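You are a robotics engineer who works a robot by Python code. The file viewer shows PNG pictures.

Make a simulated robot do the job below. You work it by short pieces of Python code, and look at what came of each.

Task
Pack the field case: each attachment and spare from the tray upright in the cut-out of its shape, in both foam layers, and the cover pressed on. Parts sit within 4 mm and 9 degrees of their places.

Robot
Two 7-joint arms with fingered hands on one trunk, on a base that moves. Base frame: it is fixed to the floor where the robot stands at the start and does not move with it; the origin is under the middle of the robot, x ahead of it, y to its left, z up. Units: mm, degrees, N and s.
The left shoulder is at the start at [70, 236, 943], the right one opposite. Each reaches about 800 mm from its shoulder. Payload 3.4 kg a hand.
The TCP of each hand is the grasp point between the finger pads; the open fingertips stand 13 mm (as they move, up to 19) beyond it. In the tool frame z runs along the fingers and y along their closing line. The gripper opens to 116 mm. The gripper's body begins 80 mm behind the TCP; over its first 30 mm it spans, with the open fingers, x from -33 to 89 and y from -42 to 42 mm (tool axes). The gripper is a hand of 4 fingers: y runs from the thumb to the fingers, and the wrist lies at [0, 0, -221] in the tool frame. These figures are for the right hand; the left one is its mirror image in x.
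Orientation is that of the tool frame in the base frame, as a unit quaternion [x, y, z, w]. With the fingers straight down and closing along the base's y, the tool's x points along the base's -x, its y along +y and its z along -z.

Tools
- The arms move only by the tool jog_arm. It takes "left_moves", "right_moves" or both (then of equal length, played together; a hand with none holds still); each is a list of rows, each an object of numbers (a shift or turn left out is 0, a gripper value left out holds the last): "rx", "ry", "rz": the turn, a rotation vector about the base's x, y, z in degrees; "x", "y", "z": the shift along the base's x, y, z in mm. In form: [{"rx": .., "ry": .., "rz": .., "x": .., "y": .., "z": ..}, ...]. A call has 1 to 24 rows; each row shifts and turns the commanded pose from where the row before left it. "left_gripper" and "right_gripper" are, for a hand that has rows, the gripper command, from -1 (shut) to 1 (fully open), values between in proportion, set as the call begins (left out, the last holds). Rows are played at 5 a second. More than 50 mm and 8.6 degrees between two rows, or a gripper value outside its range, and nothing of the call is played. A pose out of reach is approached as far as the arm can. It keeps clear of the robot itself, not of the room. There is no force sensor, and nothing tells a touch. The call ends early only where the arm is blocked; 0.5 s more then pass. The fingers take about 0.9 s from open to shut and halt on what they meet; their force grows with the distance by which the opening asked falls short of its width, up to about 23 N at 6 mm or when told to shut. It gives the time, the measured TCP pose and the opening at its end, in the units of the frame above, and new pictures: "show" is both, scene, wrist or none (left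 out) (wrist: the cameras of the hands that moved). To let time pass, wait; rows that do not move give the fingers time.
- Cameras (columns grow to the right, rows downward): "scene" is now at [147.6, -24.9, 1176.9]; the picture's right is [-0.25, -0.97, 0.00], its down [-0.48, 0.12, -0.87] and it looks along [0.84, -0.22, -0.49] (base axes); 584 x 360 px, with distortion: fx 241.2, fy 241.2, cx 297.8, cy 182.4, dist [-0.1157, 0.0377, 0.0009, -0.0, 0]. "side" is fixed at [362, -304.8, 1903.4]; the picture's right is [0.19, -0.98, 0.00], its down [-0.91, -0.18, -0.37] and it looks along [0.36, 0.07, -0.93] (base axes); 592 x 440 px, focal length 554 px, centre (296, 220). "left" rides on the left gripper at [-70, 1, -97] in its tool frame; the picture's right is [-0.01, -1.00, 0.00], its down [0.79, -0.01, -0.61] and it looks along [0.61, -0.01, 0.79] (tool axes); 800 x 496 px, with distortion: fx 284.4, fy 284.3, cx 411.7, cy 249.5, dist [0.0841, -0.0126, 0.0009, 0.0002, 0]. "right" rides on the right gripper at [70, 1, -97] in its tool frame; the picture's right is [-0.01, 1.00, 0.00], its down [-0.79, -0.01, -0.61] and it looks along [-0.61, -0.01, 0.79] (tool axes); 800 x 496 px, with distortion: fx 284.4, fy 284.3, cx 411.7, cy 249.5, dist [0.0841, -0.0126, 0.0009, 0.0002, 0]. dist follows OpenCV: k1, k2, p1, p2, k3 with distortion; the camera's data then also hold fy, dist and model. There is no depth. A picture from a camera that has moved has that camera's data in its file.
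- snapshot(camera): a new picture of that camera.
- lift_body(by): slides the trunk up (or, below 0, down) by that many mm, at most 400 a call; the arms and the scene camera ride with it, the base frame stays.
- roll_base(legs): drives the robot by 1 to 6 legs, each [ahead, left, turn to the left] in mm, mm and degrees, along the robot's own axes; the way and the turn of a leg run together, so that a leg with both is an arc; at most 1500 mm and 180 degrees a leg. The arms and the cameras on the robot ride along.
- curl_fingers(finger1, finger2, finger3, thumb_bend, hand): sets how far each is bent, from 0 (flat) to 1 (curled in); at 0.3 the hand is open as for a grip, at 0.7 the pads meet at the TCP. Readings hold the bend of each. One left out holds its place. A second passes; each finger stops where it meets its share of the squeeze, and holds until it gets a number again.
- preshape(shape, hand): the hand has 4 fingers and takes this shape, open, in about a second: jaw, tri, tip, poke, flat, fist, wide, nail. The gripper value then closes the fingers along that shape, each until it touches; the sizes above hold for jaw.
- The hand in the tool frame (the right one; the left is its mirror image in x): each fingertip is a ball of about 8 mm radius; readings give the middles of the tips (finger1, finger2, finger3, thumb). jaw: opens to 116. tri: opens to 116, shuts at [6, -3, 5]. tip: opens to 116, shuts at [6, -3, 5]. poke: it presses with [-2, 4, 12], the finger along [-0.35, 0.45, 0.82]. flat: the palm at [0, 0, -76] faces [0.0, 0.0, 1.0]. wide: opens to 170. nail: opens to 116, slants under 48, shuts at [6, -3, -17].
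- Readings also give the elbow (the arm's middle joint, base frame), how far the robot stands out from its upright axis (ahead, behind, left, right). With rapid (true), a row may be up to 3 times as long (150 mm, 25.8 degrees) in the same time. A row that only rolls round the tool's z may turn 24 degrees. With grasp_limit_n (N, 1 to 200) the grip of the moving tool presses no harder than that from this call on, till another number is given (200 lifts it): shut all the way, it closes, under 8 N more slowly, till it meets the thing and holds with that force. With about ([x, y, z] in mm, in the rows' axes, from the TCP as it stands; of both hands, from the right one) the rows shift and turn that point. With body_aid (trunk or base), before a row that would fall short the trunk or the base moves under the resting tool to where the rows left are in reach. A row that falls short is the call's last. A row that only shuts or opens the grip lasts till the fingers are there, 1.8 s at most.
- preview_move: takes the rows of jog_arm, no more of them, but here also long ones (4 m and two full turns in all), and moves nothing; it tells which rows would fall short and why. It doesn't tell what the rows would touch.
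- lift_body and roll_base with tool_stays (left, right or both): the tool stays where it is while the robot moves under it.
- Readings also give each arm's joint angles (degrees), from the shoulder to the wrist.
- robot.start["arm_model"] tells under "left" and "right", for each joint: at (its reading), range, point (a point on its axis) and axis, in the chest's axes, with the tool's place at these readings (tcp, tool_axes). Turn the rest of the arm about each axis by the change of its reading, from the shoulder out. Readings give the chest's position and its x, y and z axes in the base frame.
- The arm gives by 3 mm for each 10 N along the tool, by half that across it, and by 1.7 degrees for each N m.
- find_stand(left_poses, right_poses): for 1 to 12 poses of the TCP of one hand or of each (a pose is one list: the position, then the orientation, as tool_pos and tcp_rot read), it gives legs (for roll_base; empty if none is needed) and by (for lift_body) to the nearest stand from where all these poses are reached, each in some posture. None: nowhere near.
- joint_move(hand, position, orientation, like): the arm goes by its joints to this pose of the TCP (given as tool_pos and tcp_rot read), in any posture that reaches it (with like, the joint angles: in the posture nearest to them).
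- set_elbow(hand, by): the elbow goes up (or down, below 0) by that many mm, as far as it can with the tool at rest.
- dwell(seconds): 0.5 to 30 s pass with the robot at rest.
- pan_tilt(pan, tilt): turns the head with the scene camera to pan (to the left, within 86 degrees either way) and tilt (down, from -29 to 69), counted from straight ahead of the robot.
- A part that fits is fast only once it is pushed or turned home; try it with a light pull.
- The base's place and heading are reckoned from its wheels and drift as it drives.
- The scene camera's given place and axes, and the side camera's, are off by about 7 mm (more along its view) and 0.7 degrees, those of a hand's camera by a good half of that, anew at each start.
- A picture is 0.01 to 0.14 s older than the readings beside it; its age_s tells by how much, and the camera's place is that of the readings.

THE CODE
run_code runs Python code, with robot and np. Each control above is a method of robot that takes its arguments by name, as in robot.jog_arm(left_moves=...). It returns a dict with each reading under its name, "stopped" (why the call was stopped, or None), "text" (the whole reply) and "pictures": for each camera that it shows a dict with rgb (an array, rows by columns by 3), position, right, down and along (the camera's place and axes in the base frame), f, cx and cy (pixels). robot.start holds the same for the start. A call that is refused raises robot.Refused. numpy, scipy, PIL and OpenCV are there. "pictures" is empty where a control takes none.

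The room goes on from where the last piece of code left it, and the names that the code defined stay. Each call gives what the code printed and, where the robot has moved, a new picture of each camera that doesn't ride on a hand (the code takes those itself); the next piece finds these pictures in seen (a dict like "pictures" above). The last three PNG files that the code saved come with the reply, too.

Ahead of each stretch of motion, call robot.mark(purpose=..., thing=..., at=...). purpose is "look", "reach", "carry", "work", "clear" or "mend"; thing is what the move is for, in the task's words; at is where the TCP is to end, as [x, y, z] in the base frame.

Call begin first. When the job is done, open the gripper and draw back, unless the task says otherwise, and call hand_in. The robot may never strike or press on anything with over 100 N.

Request:
begin()

```text
The code runs in /workdir/runs/start0.
clock: 0.0
left_tool_pos: [441.2, 122.9, 1042.4]
left_tcp_rot: [0.0, 1.0, 0.001, 0.0]
left_finger_gap: 116.0
left_shape: jaw
left_bend: [0.3, 0.3, 0.3, 0.3]
left_fingertips: [[-18.6, 66.0, 4.5], [19.5, 66.8, 5.5], [19.0, -66.1, 5.2], [-18.9, -66.2, 4.8]]
left_joint angles: [133.2, 25.1, -93.4, 72.1, -55.5, 115.2, -36.2]
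left_elbow: [263.1, 327.8, 1121.1]
right_tool_pos: [406.7, -257.0, 1032.3]
right_tcp_rot: [-0.001, 1.0, 0.0, -0.001]
right_finger_gap: 115.7
right_shape: jaw
right_bend: [0.3, 0.3, 0.3, 0.3]
right_fingertips: [[18.6, 65.8, 4.9], [-19.1, 65.7, 3.9], [-19.4, -65.4, 5.6], [18.8, -66.2, 5.4]]
right_joint angles: [146.3, 47.5, -108.7, 87.6, -53.0, 115.2, 132.2]
right_elbow: [189.9, -418.2, 1107.5]
trunk travel left (down, up): [-450.0, 490.0]
robot x, y, heading: [0.0, -0.0, -0.2]
stands out: [536.0, 263.0, 392.0, 492.0]
chest position: [1.6, 0.0, 944.1]
chest axes: [[1.0, 0.0, -0.0025], [0.0, 1.0, 0.0005], [0.0025, -0.0005, 1.0]]
head pan, tilt: [-14.4, 29.5]
at 0 s; pictures: scene, side
```

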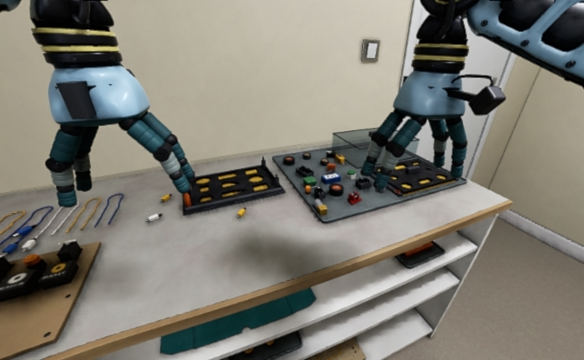

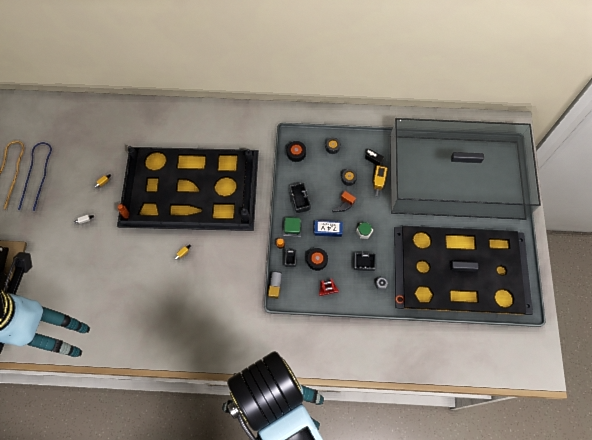

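```python
import numpy as np, cv2, os
from PIL import Image
print(robot.start.keys())
for k,v in robot.start.items():
    if k not in ('pictures','text'): print(k, v)
P=robot.start['pictures']
for c,p in P.items():
    print(c,{k:(v if k!='rgb' else v.shape) for k,v in p.items()})
def save(name,rgb,box=None,s=1):
    im=Image.fromarray(rgb)
    if box: im=im.crop(box)
    if s!=1: im=im.resize((int(im.width*s),int(im.height*s)),Image.LANCZOS)
    im.save(name)
save('a.png',P['side']['rgb'],(255,105,555,335),5)
save('b.png',P['side']['rgb'],(60,130,280,275),6)
save('c.png',P['scene']['rgb'],(130,110,490,240),4)
```

```text
dict_keys(['stopped', 'text', 'clock', 'left_tool_pos', 'left_tcp_rot', 'left_finger_gap', 'left_shape', 'left_bend', 'left_fingertips', 'left_joint angles', 'left_elbow', 'right_tool_pos', 'right_tcp_rot', 'right_finger_gap', 'right_shape', 'right_bend', 'right_fingertips', 'right_joint angles', 'right_elbow', 'trunk travel left (down, up)', 'robot x, y, heading', 'stands out', 'chest position', 'chest axes', 'head pan, tilt', 'pictures', 'arm_model'])
stopped None
clock 0.0
left_tool_pos [441.2, 122.9, 1042.4]
left_tcp_rot [0.0, 1.0, 0.001, 0.0]
left_finger_gap 116.0
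left_shape jaw
left_bend [0.3, 0.3, 0.3, 0.3]
left_fingertips [[-18.6, 66.0, 4.5], [19.5, 66.8, 5.5], [19.0, -66.1, 5.2], [-18.9, -66.2, 4.8]]
left_joint angles [133.2, 25.1, -93.4, 72.1, -55.5, 115.2, -36.2]
left_elbow [263.1, 327.8, 1121.1]
right_tool_pos [406.7, -257.0, 1032.3]
right_tcp_rot [-0.001, 1.0, 0.0, -0.001]
right_finger_gap 115.7
right_shape jaw
right_bend [0.3, 0.3, 0.3, 0.3]
right_fingertips [[18.6, 65.8, 4.9], [-19.1, 65.7, 3.9], [-19.4, -65.4, 5.6], [18.8, -66.2, 5.4]]
right_joint angles [146.3, 47.5, -108.7, 87.6, -53.0, 115.2, 132.2]
right_elbow [189.9, -418.2, 1107.5]
trunk travel left (down, up) [-450.0, 490.0]
robot x, y, heading [0.0, -0.0, -0.2]
stands out [536.0, 263.0, 392.0, 492.0]
chest position [1.6, 0.0, 944.1]
chest axes [[1.0, 0.0, -0.0025], [0.0, 1.0, 0.0005], [0.0025, -0.0005, 1.0]]
head pan, tilt [-14.4, 29.5]
arm_model {'left': {'at': [133.23, 25.05, -93.35, 72.1, -55.46, 115.17, -36.24], 'range': [[-66.0, 170.0], [-23.0, 147.0], [-147.0, 147.0], [2.0, 144.0], [-164.0, 164.0], [-115.0, 115.0], [-172.0, 172.0]], 'point': [[67.6, 169.7, 0.2], [67.6, 236.6, 0.1], [121.7, 271.4, 51.2], [257.7, 326.6, 177.3], [324.4, 275.2, 233.6], [434.4, 124.5, 321.8], [434.6, 124.5, 266.8]], 'axis': [[0.0, -1.0, 0.0005], [-0.6868, 0.0004, 0.7269], [-0.6585, -0.4238, -0.6219], [0.6676, 0.0526, -0.7427], [-0.533, 0.7302, -0.4274], [0.8067, 0.591, 0.0036], [-0.0043, -0.0002, 1.0]], 'slides': [False, False, False, False, False, False, False], 'tcp': [435.3, 124.5, 100.4], 'tool_axes': [[-1.0, 0.0002, -0.0043], [0.0002, 1.0, 0.0002], [0.0043, 0.0002, -1.0]]}, 'right': {'at': [146.34, 47.51, -108.7, 87.57, -53.04, 115.23, 132.21], 'range': [[-66.0, 170.0], [-23.0, 147.0], [-147.0, 147.0], [2.0, 144.0], [-164.0, 164.0], [-115.0, 115.0], [-172.0, 172.0]], 'point':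 [[67.6, -168.7, 0.4], [67.6, -235.6, 0.4], [98.2, -296.1, 46.6], [188.4, -418.8, 166.1], [263.1, -381.7, 223.4], [401.0, -256.1, 311.8], [401.3, -256.2, 256.8]], 'axis': [[0.0, -1.0, 0.0005], [0.8337, -0.0003, -0.5522], [0.3729, -0.7372, 0.5635], [-0.6592, 0.2169, 0.72], [0.6682, 0.6082, 0.4285], [-0.672, 0.7405, -0.0032], [0.004, -0.0007, -1.0]], 'slides': [False, False, False, False, False, False, False], 'tcp': [401.9, -256.3, 90.4], 'tool_axes': [[-1.0, -0.0002, -0.004], [-0.0002, 1.0, -0.0007], [0.004, -0.0007, -1.0]]}}
scene {'position': array([ 147.6,  -24.9, 1176.9]), 'right': array([-2.482e-01, -9.687e-01,  1.000e-04]), 'down': array([-0.4786,  0.1225, -0.8695]), 'along': array([ 0.8422, -0.2158, -0.494 ]), 'f': 241.2, 'cx': 297.8, 'cy': 182.4, 'fy': 241.2, 'dist': array([-0.1157,  0.0377,  0.0009, -0.    ,  0.    ]), 'model': 'radial', 'age_s': 0.039, 'rgb': (360, 584, 3)}
right {'position': array([ 338. , -257.4, 1127.9]), 'right': array([0.0095, 1.    , 0.0012]), 'down': array([ 0.7956, -0.0083,  0.6057]), 'along': array([ 0.6057, -0.0049, -0.7958]), 'f': 284.4, 'cx': 411.7, 'cy': 249.5, 'fy': 284.3, 'dist': array([ 0.0841, -0.0126,  0.0009,  0.0002,  0.    ]), 'model': 'radial', 'age_s': 0.018, 'rgb': (496, 800, 3)}
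left {'position': array([ 511. ,  125.5, 1138. ]), 'right': array([ 0.0079, -1.    , -0.0012]), 'down': array([-0.7941, -0.007 ,  0.6078]), 'along': array([-0.6078, -0.0039, -0.7941]), 'f': 284.4, 'cx': 411.7, 'cy': 249.5, 'fy': 284.3, 'dist': array([ 0.0841, -0.0126,  0.0009,  0.0002,  0.    ]), 'model': 'radial', 'age_s': 0.048, 'rgb': (496, 800, 3)}
side {'position': array([ 362. , -304.8, 1903.4]), 'right': array([ 0.1938, -0.981 ,  0.    ]), 'down': array([-0.9123, -0.1803, -0.3676]), 'along': array([ 0.3606,  0.0713, -0.93  ]), 'f': 554.2, 'cx': 296.0, 'cy': 220.0, 'age_s': 0.021, 'rgb': (440, 592, 3)}
at 0 s; pictures: a.png, b.png, c.png
```

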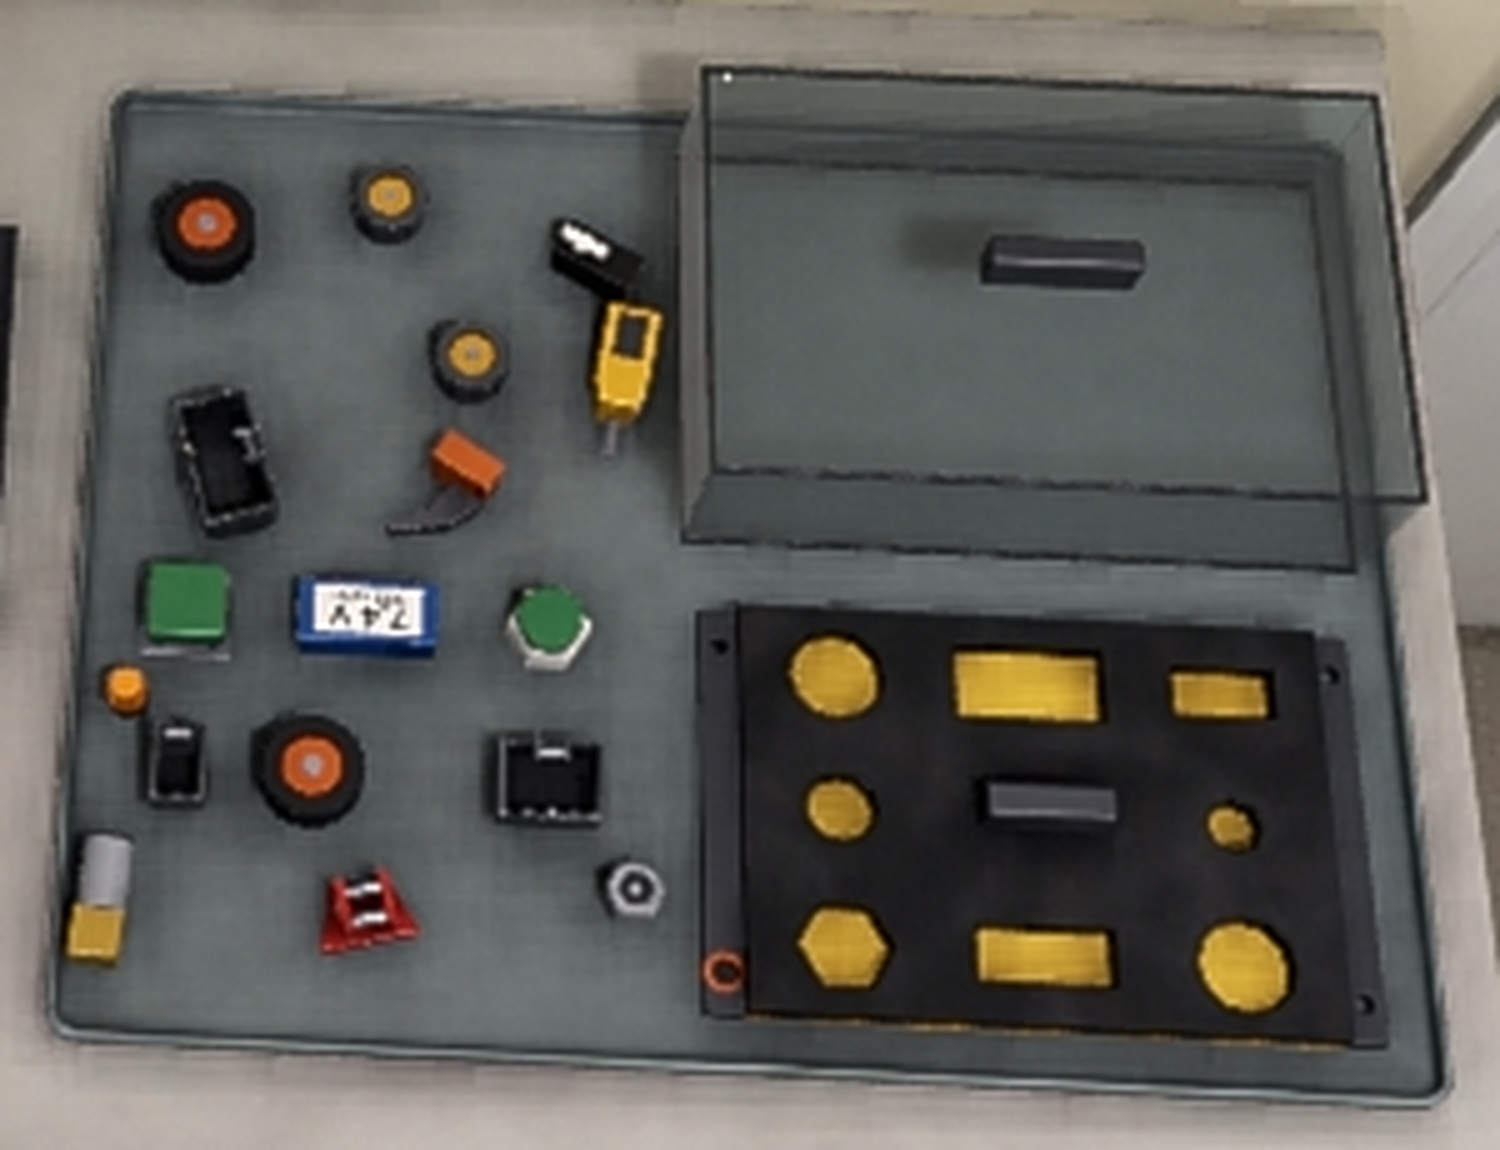

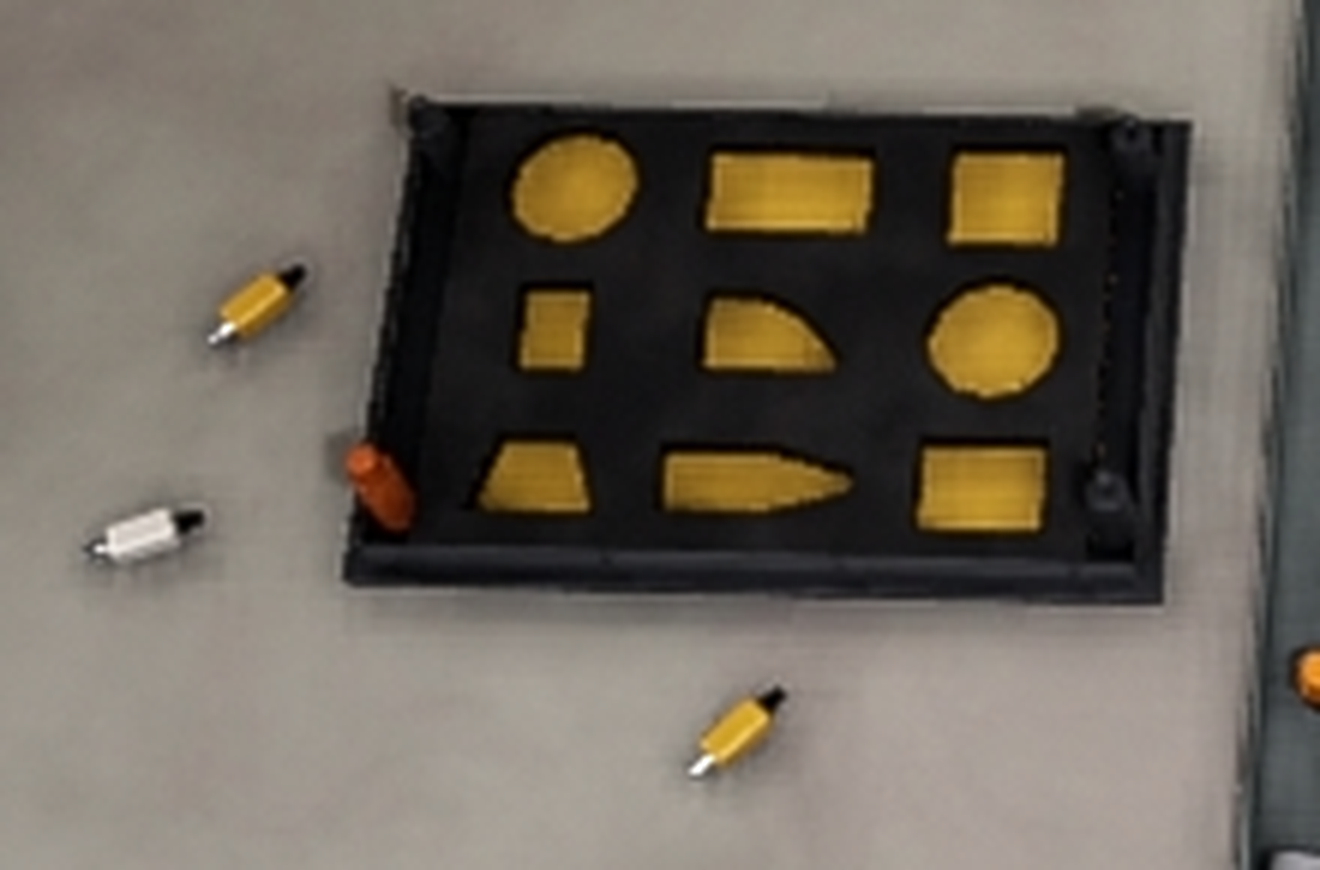

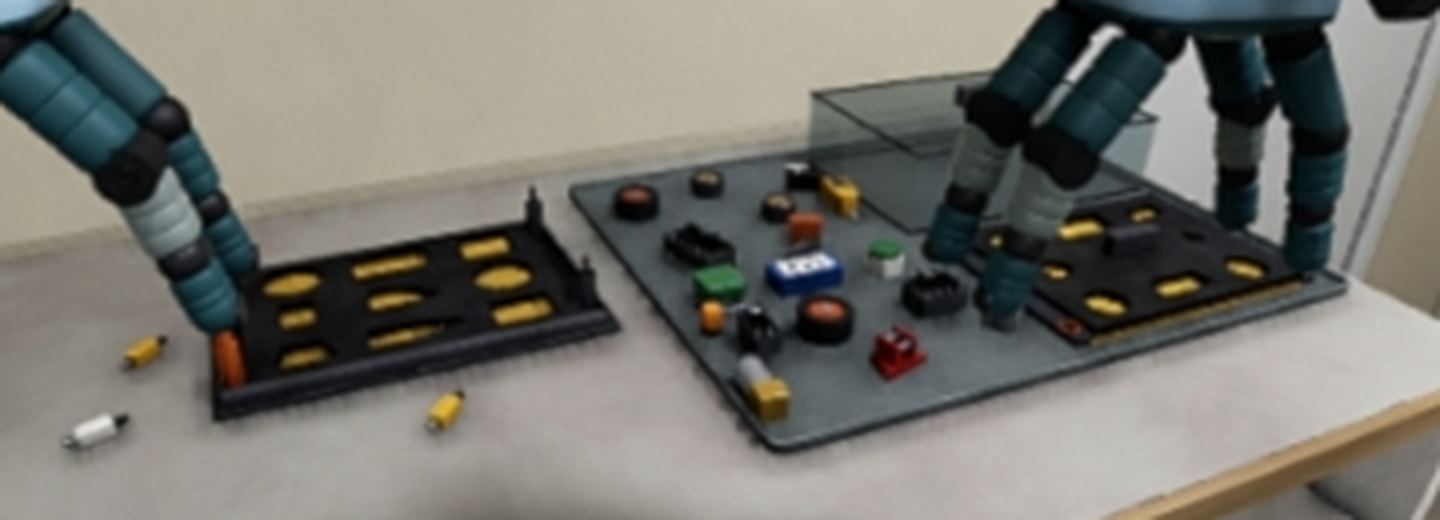

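```python
save('a.png',P['right']['rgb'],None,2)
save('b.png',P['left']['rgb'],None,2)
save('c.png',P['side']['rgb'],None,2.5)
```

```text
at 0 s; pictures: a.png, b.png, c.png
```

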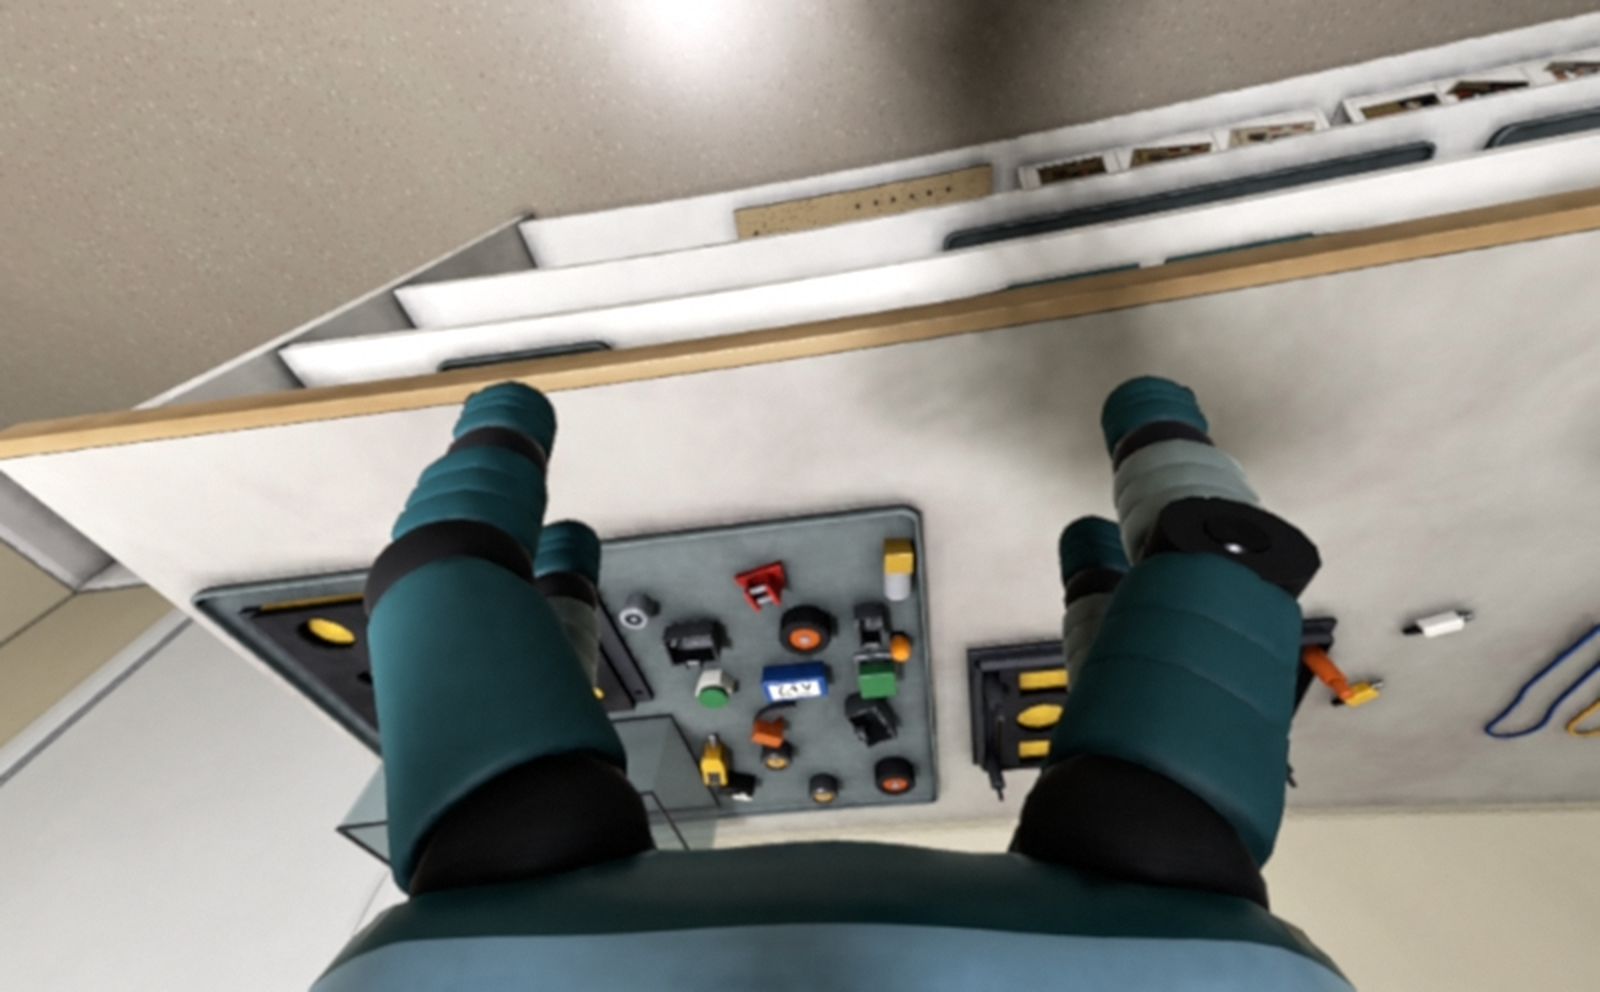

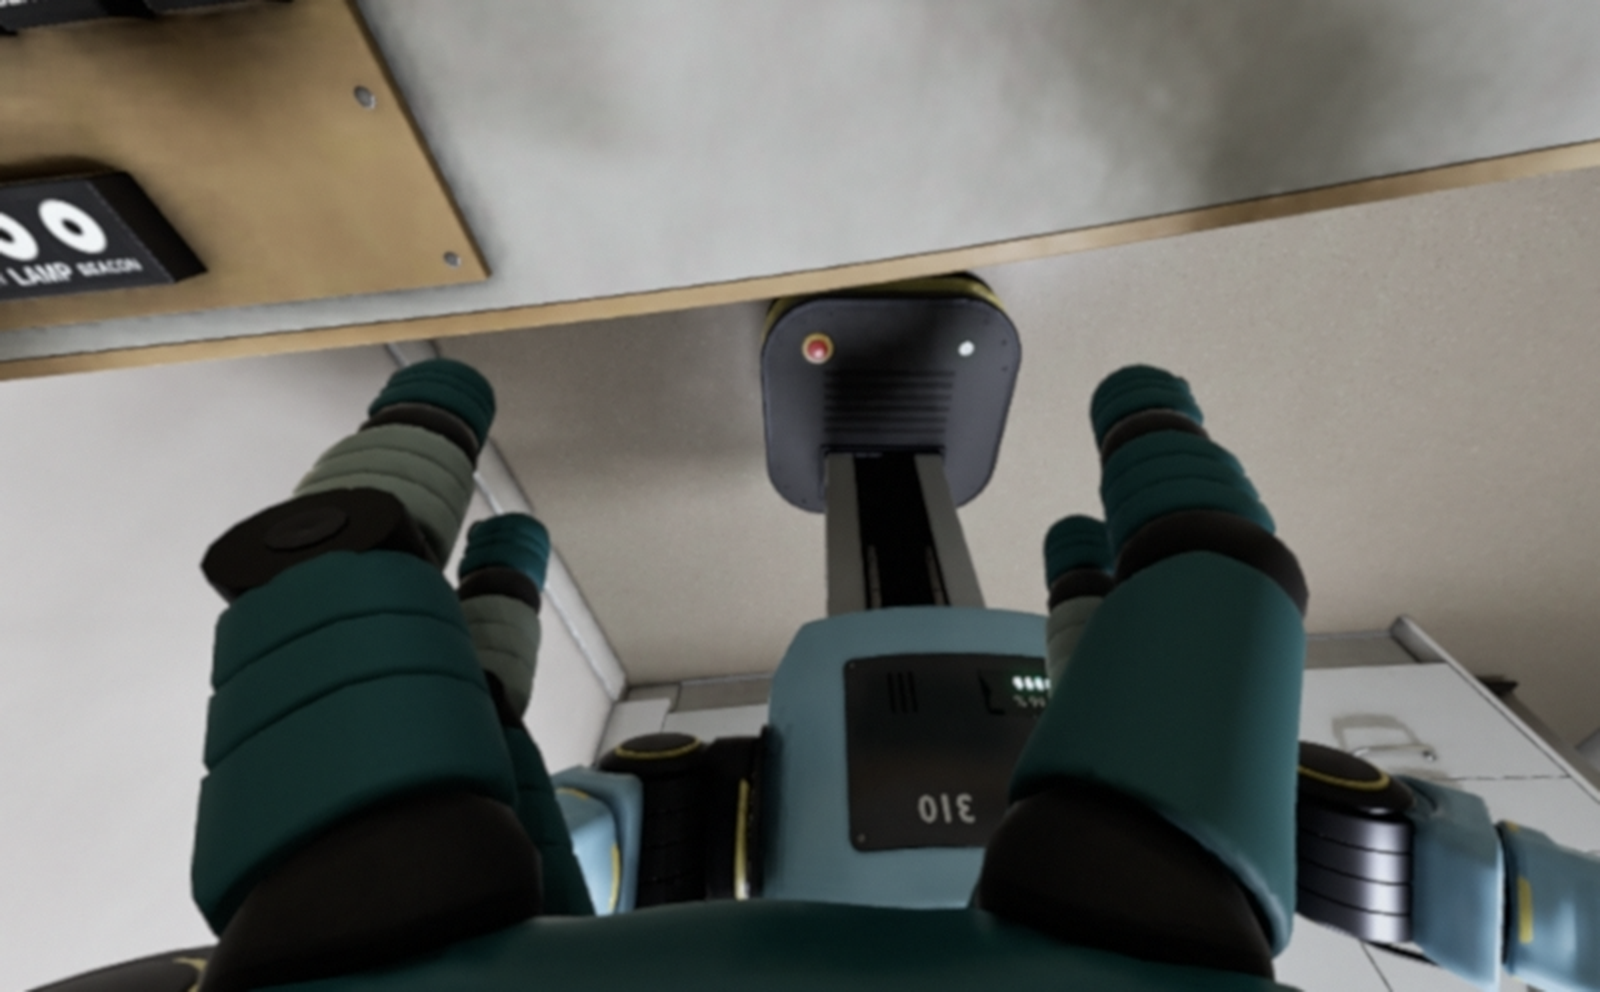

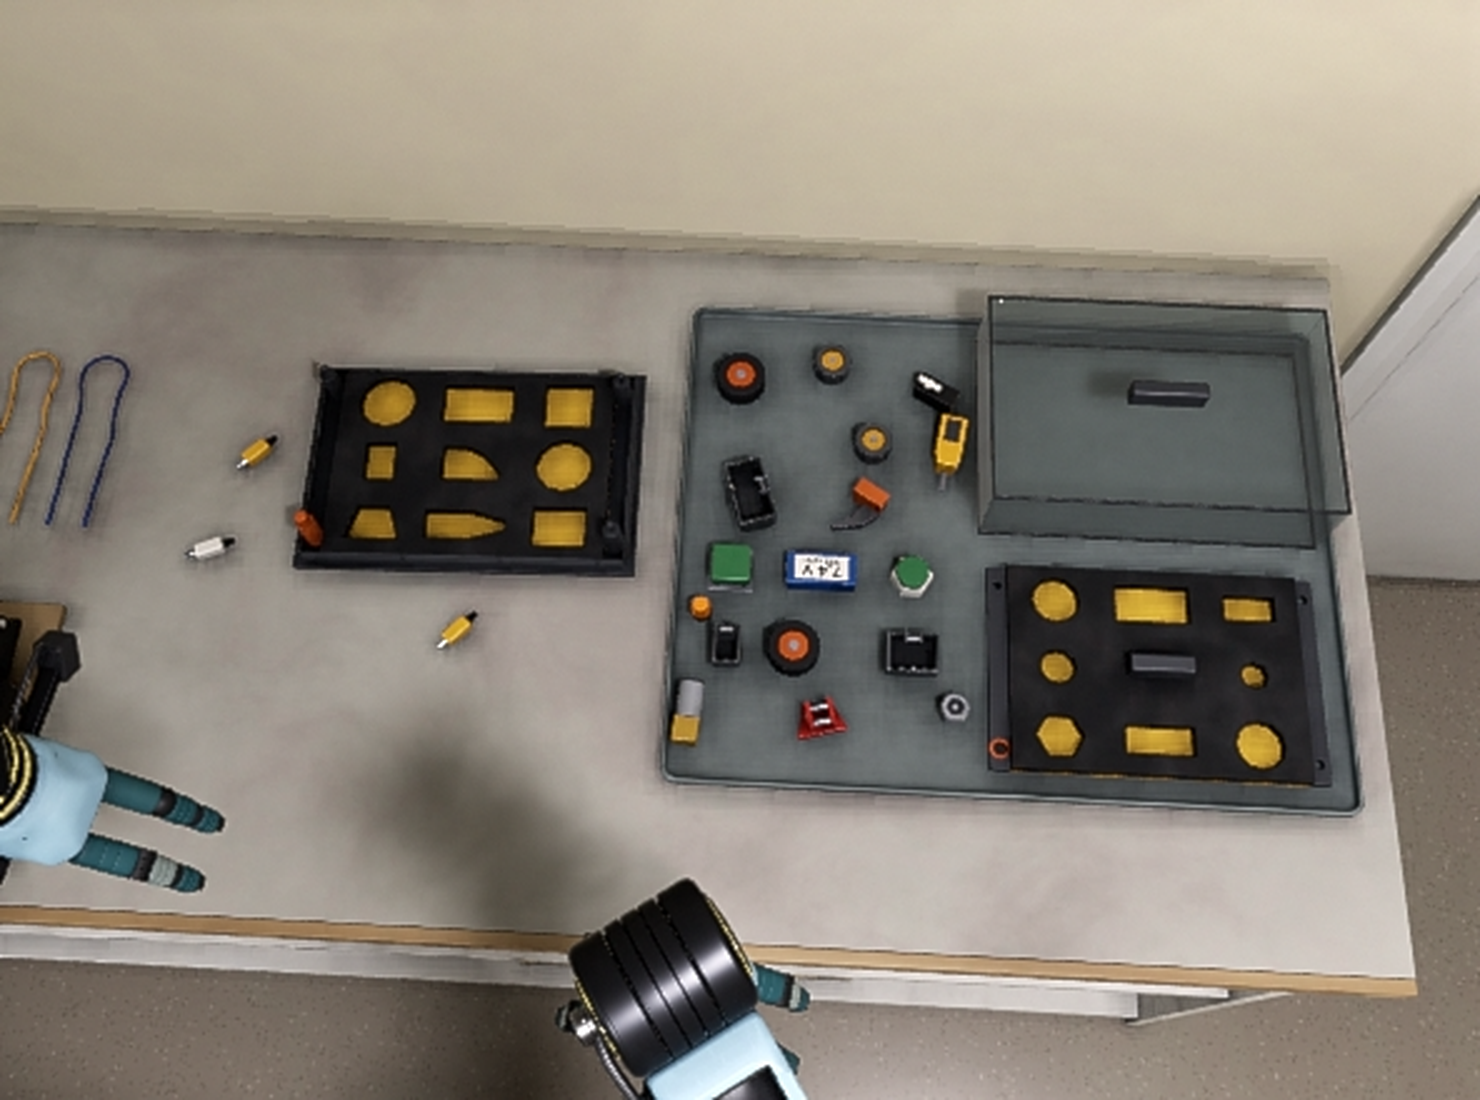

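```python
from scipy.spatial.transform import Rotation as Rot
from scipy.optimize import least_squares
def camKD(p):
    K=np.array([[p['f'],0,p['cx']],[0,p.get('fy',p['f']),p['cy']],[0,0,1.]])
    D=np.array(p.get('dist',np.zeros(5)),float)
    return K,D
def camR(p):
    R=np.array([p['right'],p['down'],p['along']],float)
    u,s,vt=np.linalg.svd(R); return u@vt
def proj(p,X):
    X=np.asarray(X,float); sh=X.shape[:-1]
    Xc=(X.reshape(-1,3)-p['position'])@camR(p).T
    K,D=camKD(p)
    x=Xc[:,0]/Xc[:,2]; y=Xc[:,1]/Xc[:,2]; r2=x*x+y*y
    rad=1+D[0]*r2+D[1]*r2**2+D[4]*r2**3
    xd=x*rad+2*D[2]*x*y+D[3]*(r2+2*x*x); yd=y*rad+D[2]*(r2+2*y*y)+2*D[3]*x*y
    return np.stack([K[0,0]*xd+K[0,2],K[1,1]*yd+K[1,2]],-1).reshape(*sh,2)
def ray(p,uv):
    uv=np.asarray(uv,float); sh=uv.shape[:-1]
    K,D=camKD(p)
    n=cv2.undistortPointsIter(uv.reshape(-1,1,2),K,D,None,None,(cv2.TERM_CRITERIA_COUNT|cv2.TERM_CRITERIA_EPS,50,1e-9)).reshape(-1,2)
    d=np.c_[n,np.ones(len(n))]@camR(p)
    d/=np.linalg.norm(d,axis=1,keepdims=True)
    return d.reshape(*sh,3)
def onz(p,uv,z):
    d=ray(p,uv); t=(z-p['position'][2])/d[...,2]
    return p['position']+d*t[...,None]
def tri(obs):
    A=np.zeros((3,3));b=np.zeros(3)
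    for p,uv in obs:
        d=ray(p,uv); M=np.eye(3)-np.outer(d,d); A+=M;b+=M@p['position']
    X=np.linalg.solve(A,b)
    return X,[np.round(proj(p,X)-uv,1) for p,uv in obs]
sd=lambda x,y:np.array([255+x/5-.5,105+y/5-.5])
sb=lambda x,y:np.array([60+x/6-.5,130+y/6-.5])
sc=lambda x,y:np.array([130+x/4-.5,110+y/4-.5])
rr=lambda x,y:np.array([x/2-.5,y/2-.5])
F={'wheelB':(sd(312,765),sc(826,307),rr(803,636)),
'wheelA':(sd(207,222),sc(637,192),rr(895,781)),
'swA':(sd(391,196),sc(707,177),rr(823,794)),
'hexg':(sd(551,616),sc(885,249),rr(713,697)),
'batt':(sd(368,604),sc(806,264),rr(795,688)),
'trayNL':(sd(55,1030),sc(775,448),rr(916,508)),
'trayFL':(sd(118,95),sc(572,188),rr(936,800)),
'trayNR':(sd(1445,1100),sc(1348,286),rr(195,598)),
'white':(sb(140,535),sc(96,430),rr(1438,623)),
'caseNR':(sb(1162,602),sc(620,328),rr(968,648)),
}
for k,(a,b,c) in F.items():
    X,e=tri([(P['side'],a),(P['scene'],b),(P['right'],c)])
    print(k,X.round(1),e)
```

```text
wheelB [ 707.5 -280.2  822.5] [array([0.1, 0.6]), array([-1.1, -0.8]), array([-1.3, -1.2])]
wheelA [ 945.7 -190.7  820.4] [array([0.7, 1. ]), array([-1.2, -0.2]), array([-1.1,  0.2])]
swA [ 977.5 -267.3  815.9] [array([0.3, 0.7]), array([-1. , -0.6]), array([-1.2, -0.8])]
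hexg [ 792.1 -366.   818.7] [array([-0.1,  0.6]), array([-1.4, -1.1]), array([-2.1, -1.9])]
batt [ 781.3 -291.1  819.4] [array([0.3, 1.1]), array([-1.7, -1. ]), array([-2. , -1.2])]
trayNL [ 584.1 -197.8  807.3] [array([-0.5,  0.1]), array([-1.3, -1.8]), array([-2.3, -3.2])]
trayFL [1009.9 -138.5  805.9] [array([1.5, 1.2]), array([-1.5, -0.9]), array([-0.8, -1. ])]
trayNR [ 668.8 -746.9  798.1] [array([-0.6, -1.3]), array([-1.8, -1. ]), array([-6. , -4.2])]
white [705.7 222.2 803.8] [array([ 2.4, -0.7]), array([-1.1, -0.8]), array([ 1.9, -2.2])]
caseNR [ 748.6 -136.   802.1] [array([0.1, 0.4]), array([-0.7, -0.8]), array([-1. , -1.2])]
at 0 s; pictures: none, as the robot has not moved
```

```python
from PIL import ImageDraw
def rect(p,z,x0,x1,y0,y1,s=2,ang=0,org=(0,0),grid=50,draw=True,gamma=1.0):
    # top view: up=+u (x0..x1), left=+v ; (u,v) in frame turned by ang about org
    H=int((x1-x0)*s);W=int((y1-y0)*s)
    u=x1-(np.arange(H)+.5)/s; v=y1-(np.arange(W)+.5)/s
    U,V=np.meshgrid(u,v,indexing='ij')
    c,sn=np.cos(np.radians(ang)),np.sin(np.radians(ang))
    X=np.stack([org[0]+c*U-sn*V,org[1]+sn*U+c*V,np.full_like(U,z)],-1)
    uv=proj(p,X).astype(np.float32)
    dep=((X-p['position'])@camR(p).T)
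    bad=(dep[...,2]<1)|(np.hypot(dep[...,0],dep[...,1])/np.maximum(dep[...,2],1e-6)>1.8)
    uv[bad]=-10
    im=cv2.remap(p['rgb'],uv[...,0],uv[...,1],cv2.INTER_CUBIC)
    if gamma!=1: im=(255*(im/255.)**gamma).astype(np.uint8)
    if not draw: return im
    I=Image.fromarray(im); d=ImageDraw.Draw(I,'RGBA')
    for g in np.arange(np.ceil(x0/grid)*grid,x1,grid):
        r=(x1-g)*s; d.line([(0,r),(W,r)],fill=(0,255,255,70)); d.text((2,r-11),f'{g:.0f}',fill=(255,255,0,255))
    for g in np.arange(np.ceil(y0/grid)*grid,y1,grid):
        cc=(y1-g)*s; d.line([(cc,0),(cc,H)],fill=(0,255,255,70)); d.text((cc+2,2),f'{g:.0f}',fill=(255,255,0,255))
    return np.array(I)
save('a.png',rect(P['side'],810,380,1150,-850,350,1.4))
e1=onz(P['side'],np.array([[0,906/2.5],[1415/2.5,980/2.5]]),797);print(e1,np.degrees(np.arctan2(*(e1[1]-e1[0])[:2])))
print(onz(P['side'],np.array([[0,222/2.5],[1328/2.5,280/2.5]]),797))
# base outline from the left camera
for z in (200,250,300):
    print(z,onz(P['left'],np.array([rr(765,330),rr(1020,350),rr(880,295),rr(960,272),rr(790,505),rr(975,495)]),z).round())
```

```text
[[ 386.47214082  288.04627138  797.        ]
 [ 544.17004358 -795.03733111  797.        ]] 171.71589789001473
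[[ 982.91764165  532.49031315  797.        ]
 [1162.04496724 -704.30665939  797.        ]]
200 [[ 152.  224.  200.]
 [ 119. -210.  200.]
 [ 211.   35.  200.]
 [ 246.  -88.  200.]
 [-221.  193.  200.]
 [-191. -188.  200.]]
250 [[ 171.  218.  250.]
 [ 140. -192.  250.]
 [ 227.   39.  250.]
 [ 260.  -77.  250.]
 [-182.  189.  250.]
 [-154. -171.  250.]]
300 [[ 190.  213.  300.]
 [ 160. -174.  300.]
 [ 243.   44.  300.]
 [ 274.  -65.  300.]
 [-143.  186.  300.]
 [-116. -154.  300.]]
at 0 s; pictures: a.png
```

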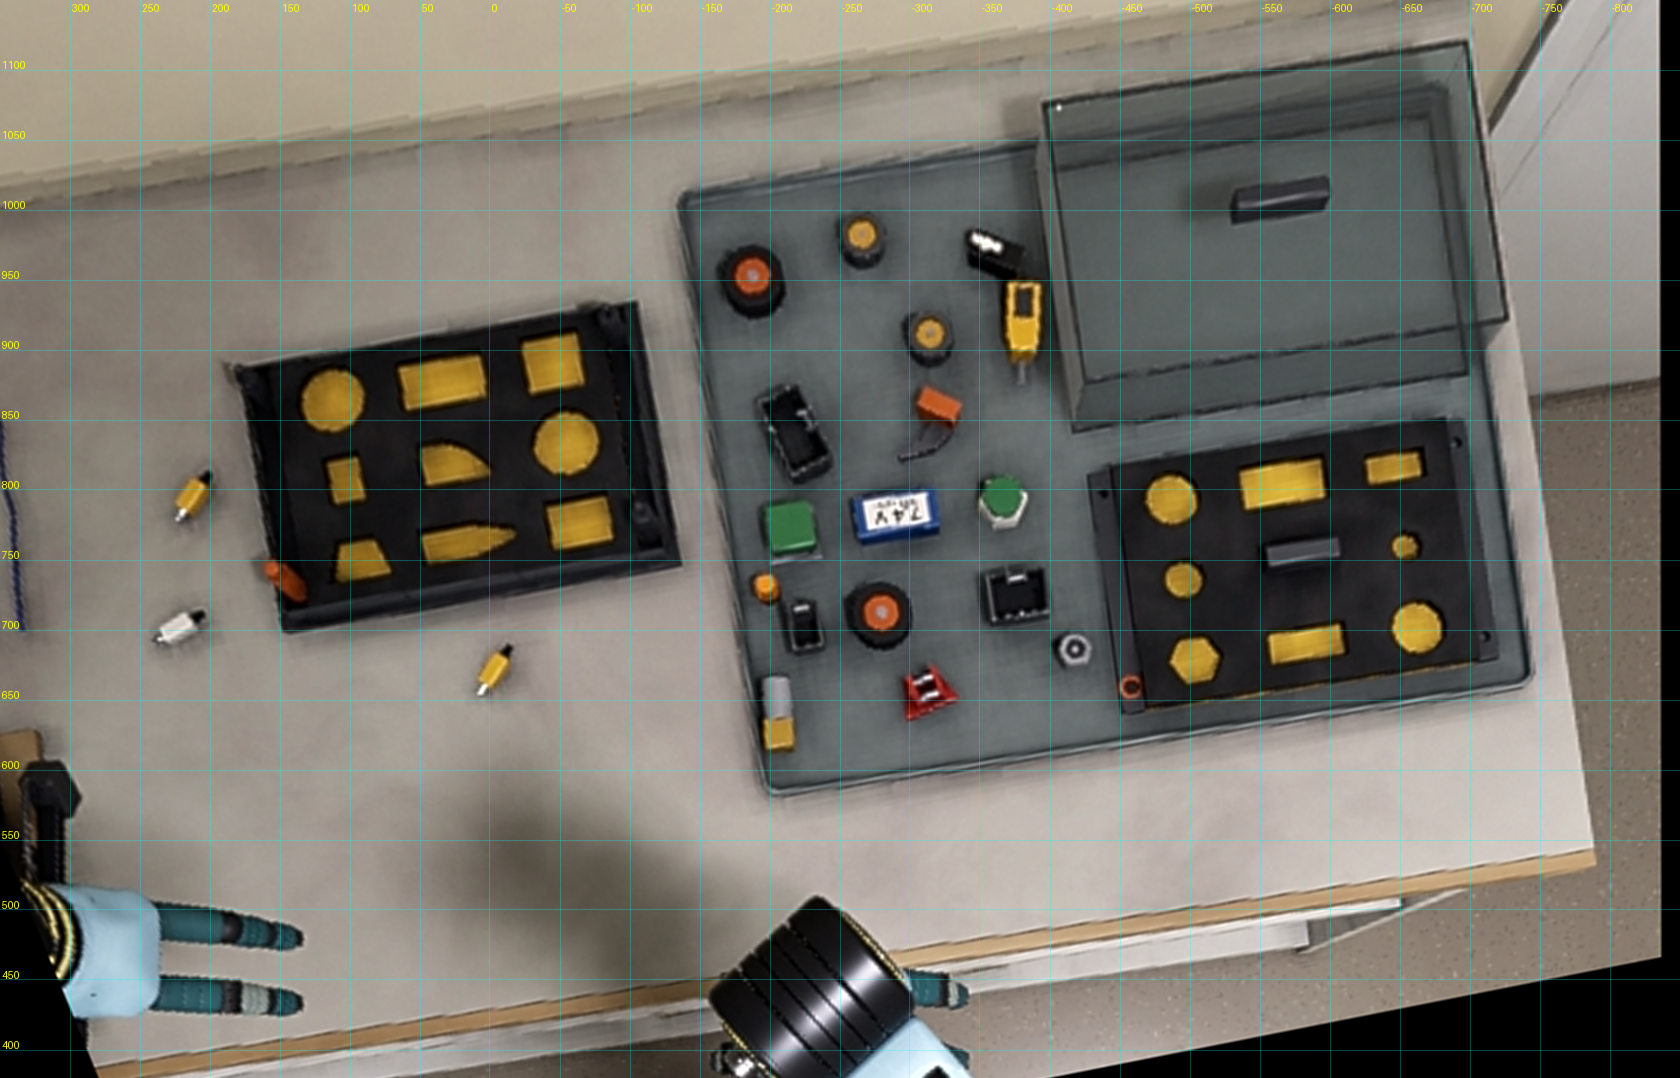

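```python
def quat(yaw=0,tilt=0,tdir=0):
    R0=Rot.from_quat([0,1,0,0])
    ax=np.array([np.sin(np.radians(tdir)),-np.cos(np.radians(tdir)),0])
    return (Rot.from_rotvec(ax*np.radians(tilt))*Rot.from_euler('z',yaw,degrees=True)*R0).as_quat()
def pose(x,y,z,yaw=0,tilt=0,tdir=0): return [float(x),float(y),float(z)]+[float(a) for a in quat(yaw,tilt,tdir)]
tests={'parts':[pose(864,112,815),pose(977,-267,812),pose(630,-205,812),pose(690,-417,812),pose(755,-580,830)],
'all':[pose(864,112,815),pose(977,-267,812),pose(630,-205,812),pose(970,-555,890),pose(755,-580,830)],
'case':[pose(864,112,815),pose(890,-45,815)],
'one':[pose(977,-267,812)],
'cover':[pose(970,-555,890),pose(820,25,890)]}
for k,v in tests.items():
    try:
        r=robot.find_stand(right_poses=v); print(k,r['text'] if isinstance(r,dict) else r)
    except Exception as e: print(k,'ERR',e)
save('a.png',P['left']['rgb'],(360,110,540,290),6)
```

```text
parts legs: None
by: None
all legs: None
by: None
case legs: [[150.0, 75.0, 0.0], [0.0, 0.0, 60.0]]
by: 100.0
one legs: None
by: None
cover legs: [[225.0, -450.0, 0.0], [0.0, 0.0, 90.0]]
by: 100.0
at 0 s; pictures: scene, side, a.png
```

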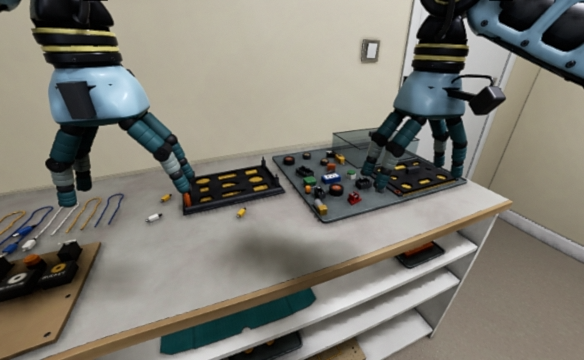

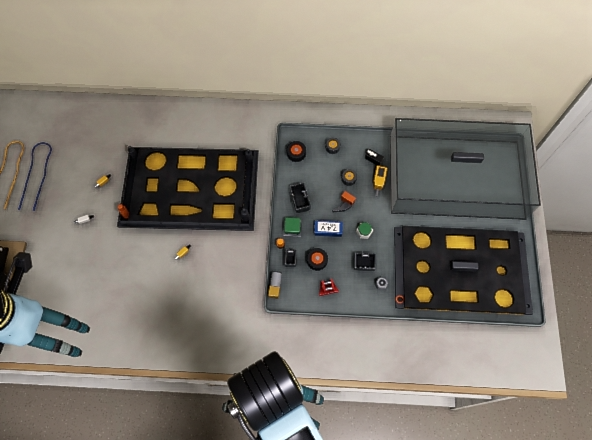

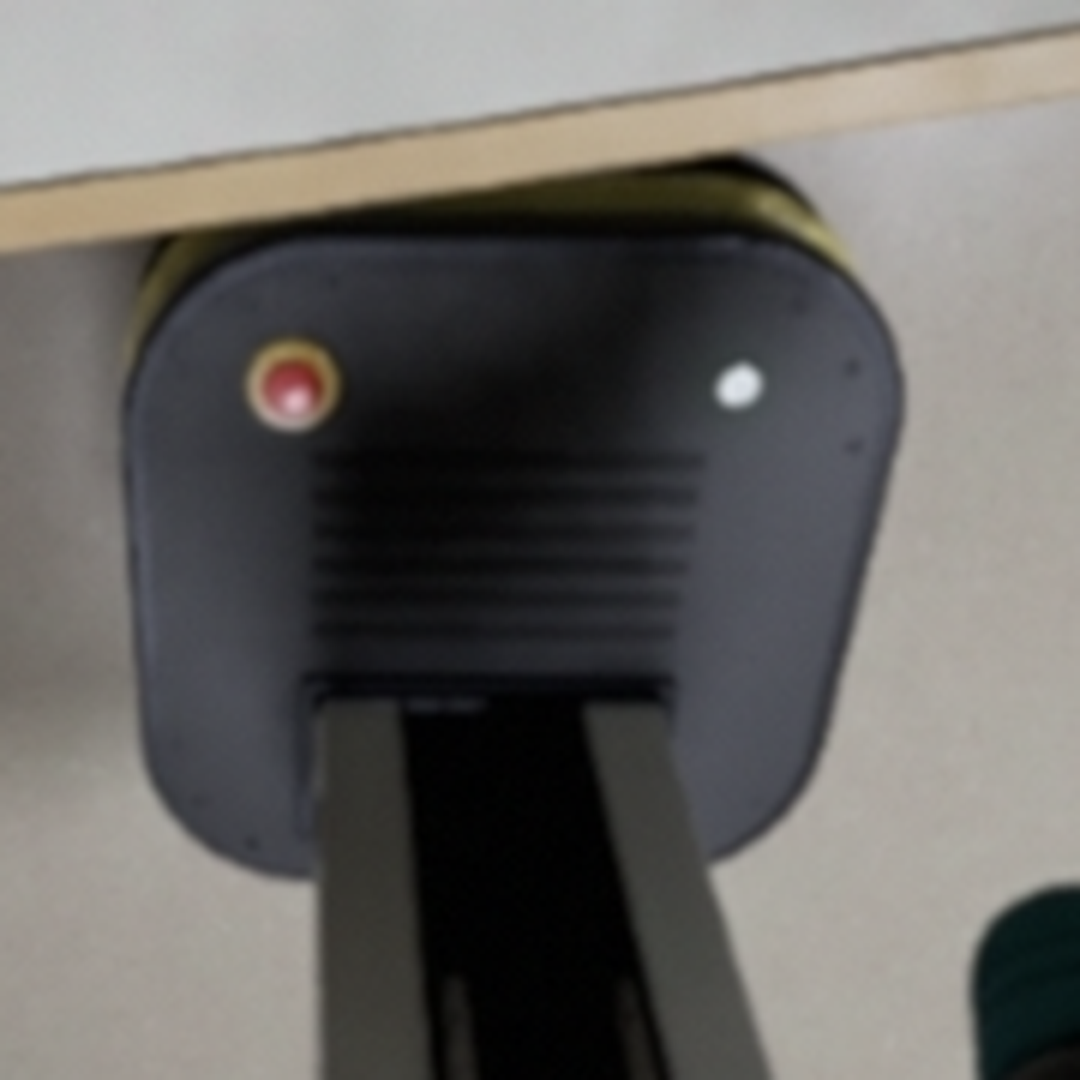

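```python
save('a.png',rect(P['left'],200,-350,400,-350,350,1.3,gamma=.6))
save('b.png',P['scene']['rgb'],(300,170,584,360),5)
save('c.png',P['right']['rgb'],(0,60,400,260),4)
```

```text
at 0 s; pictures: a.png, b.png, c.png
```

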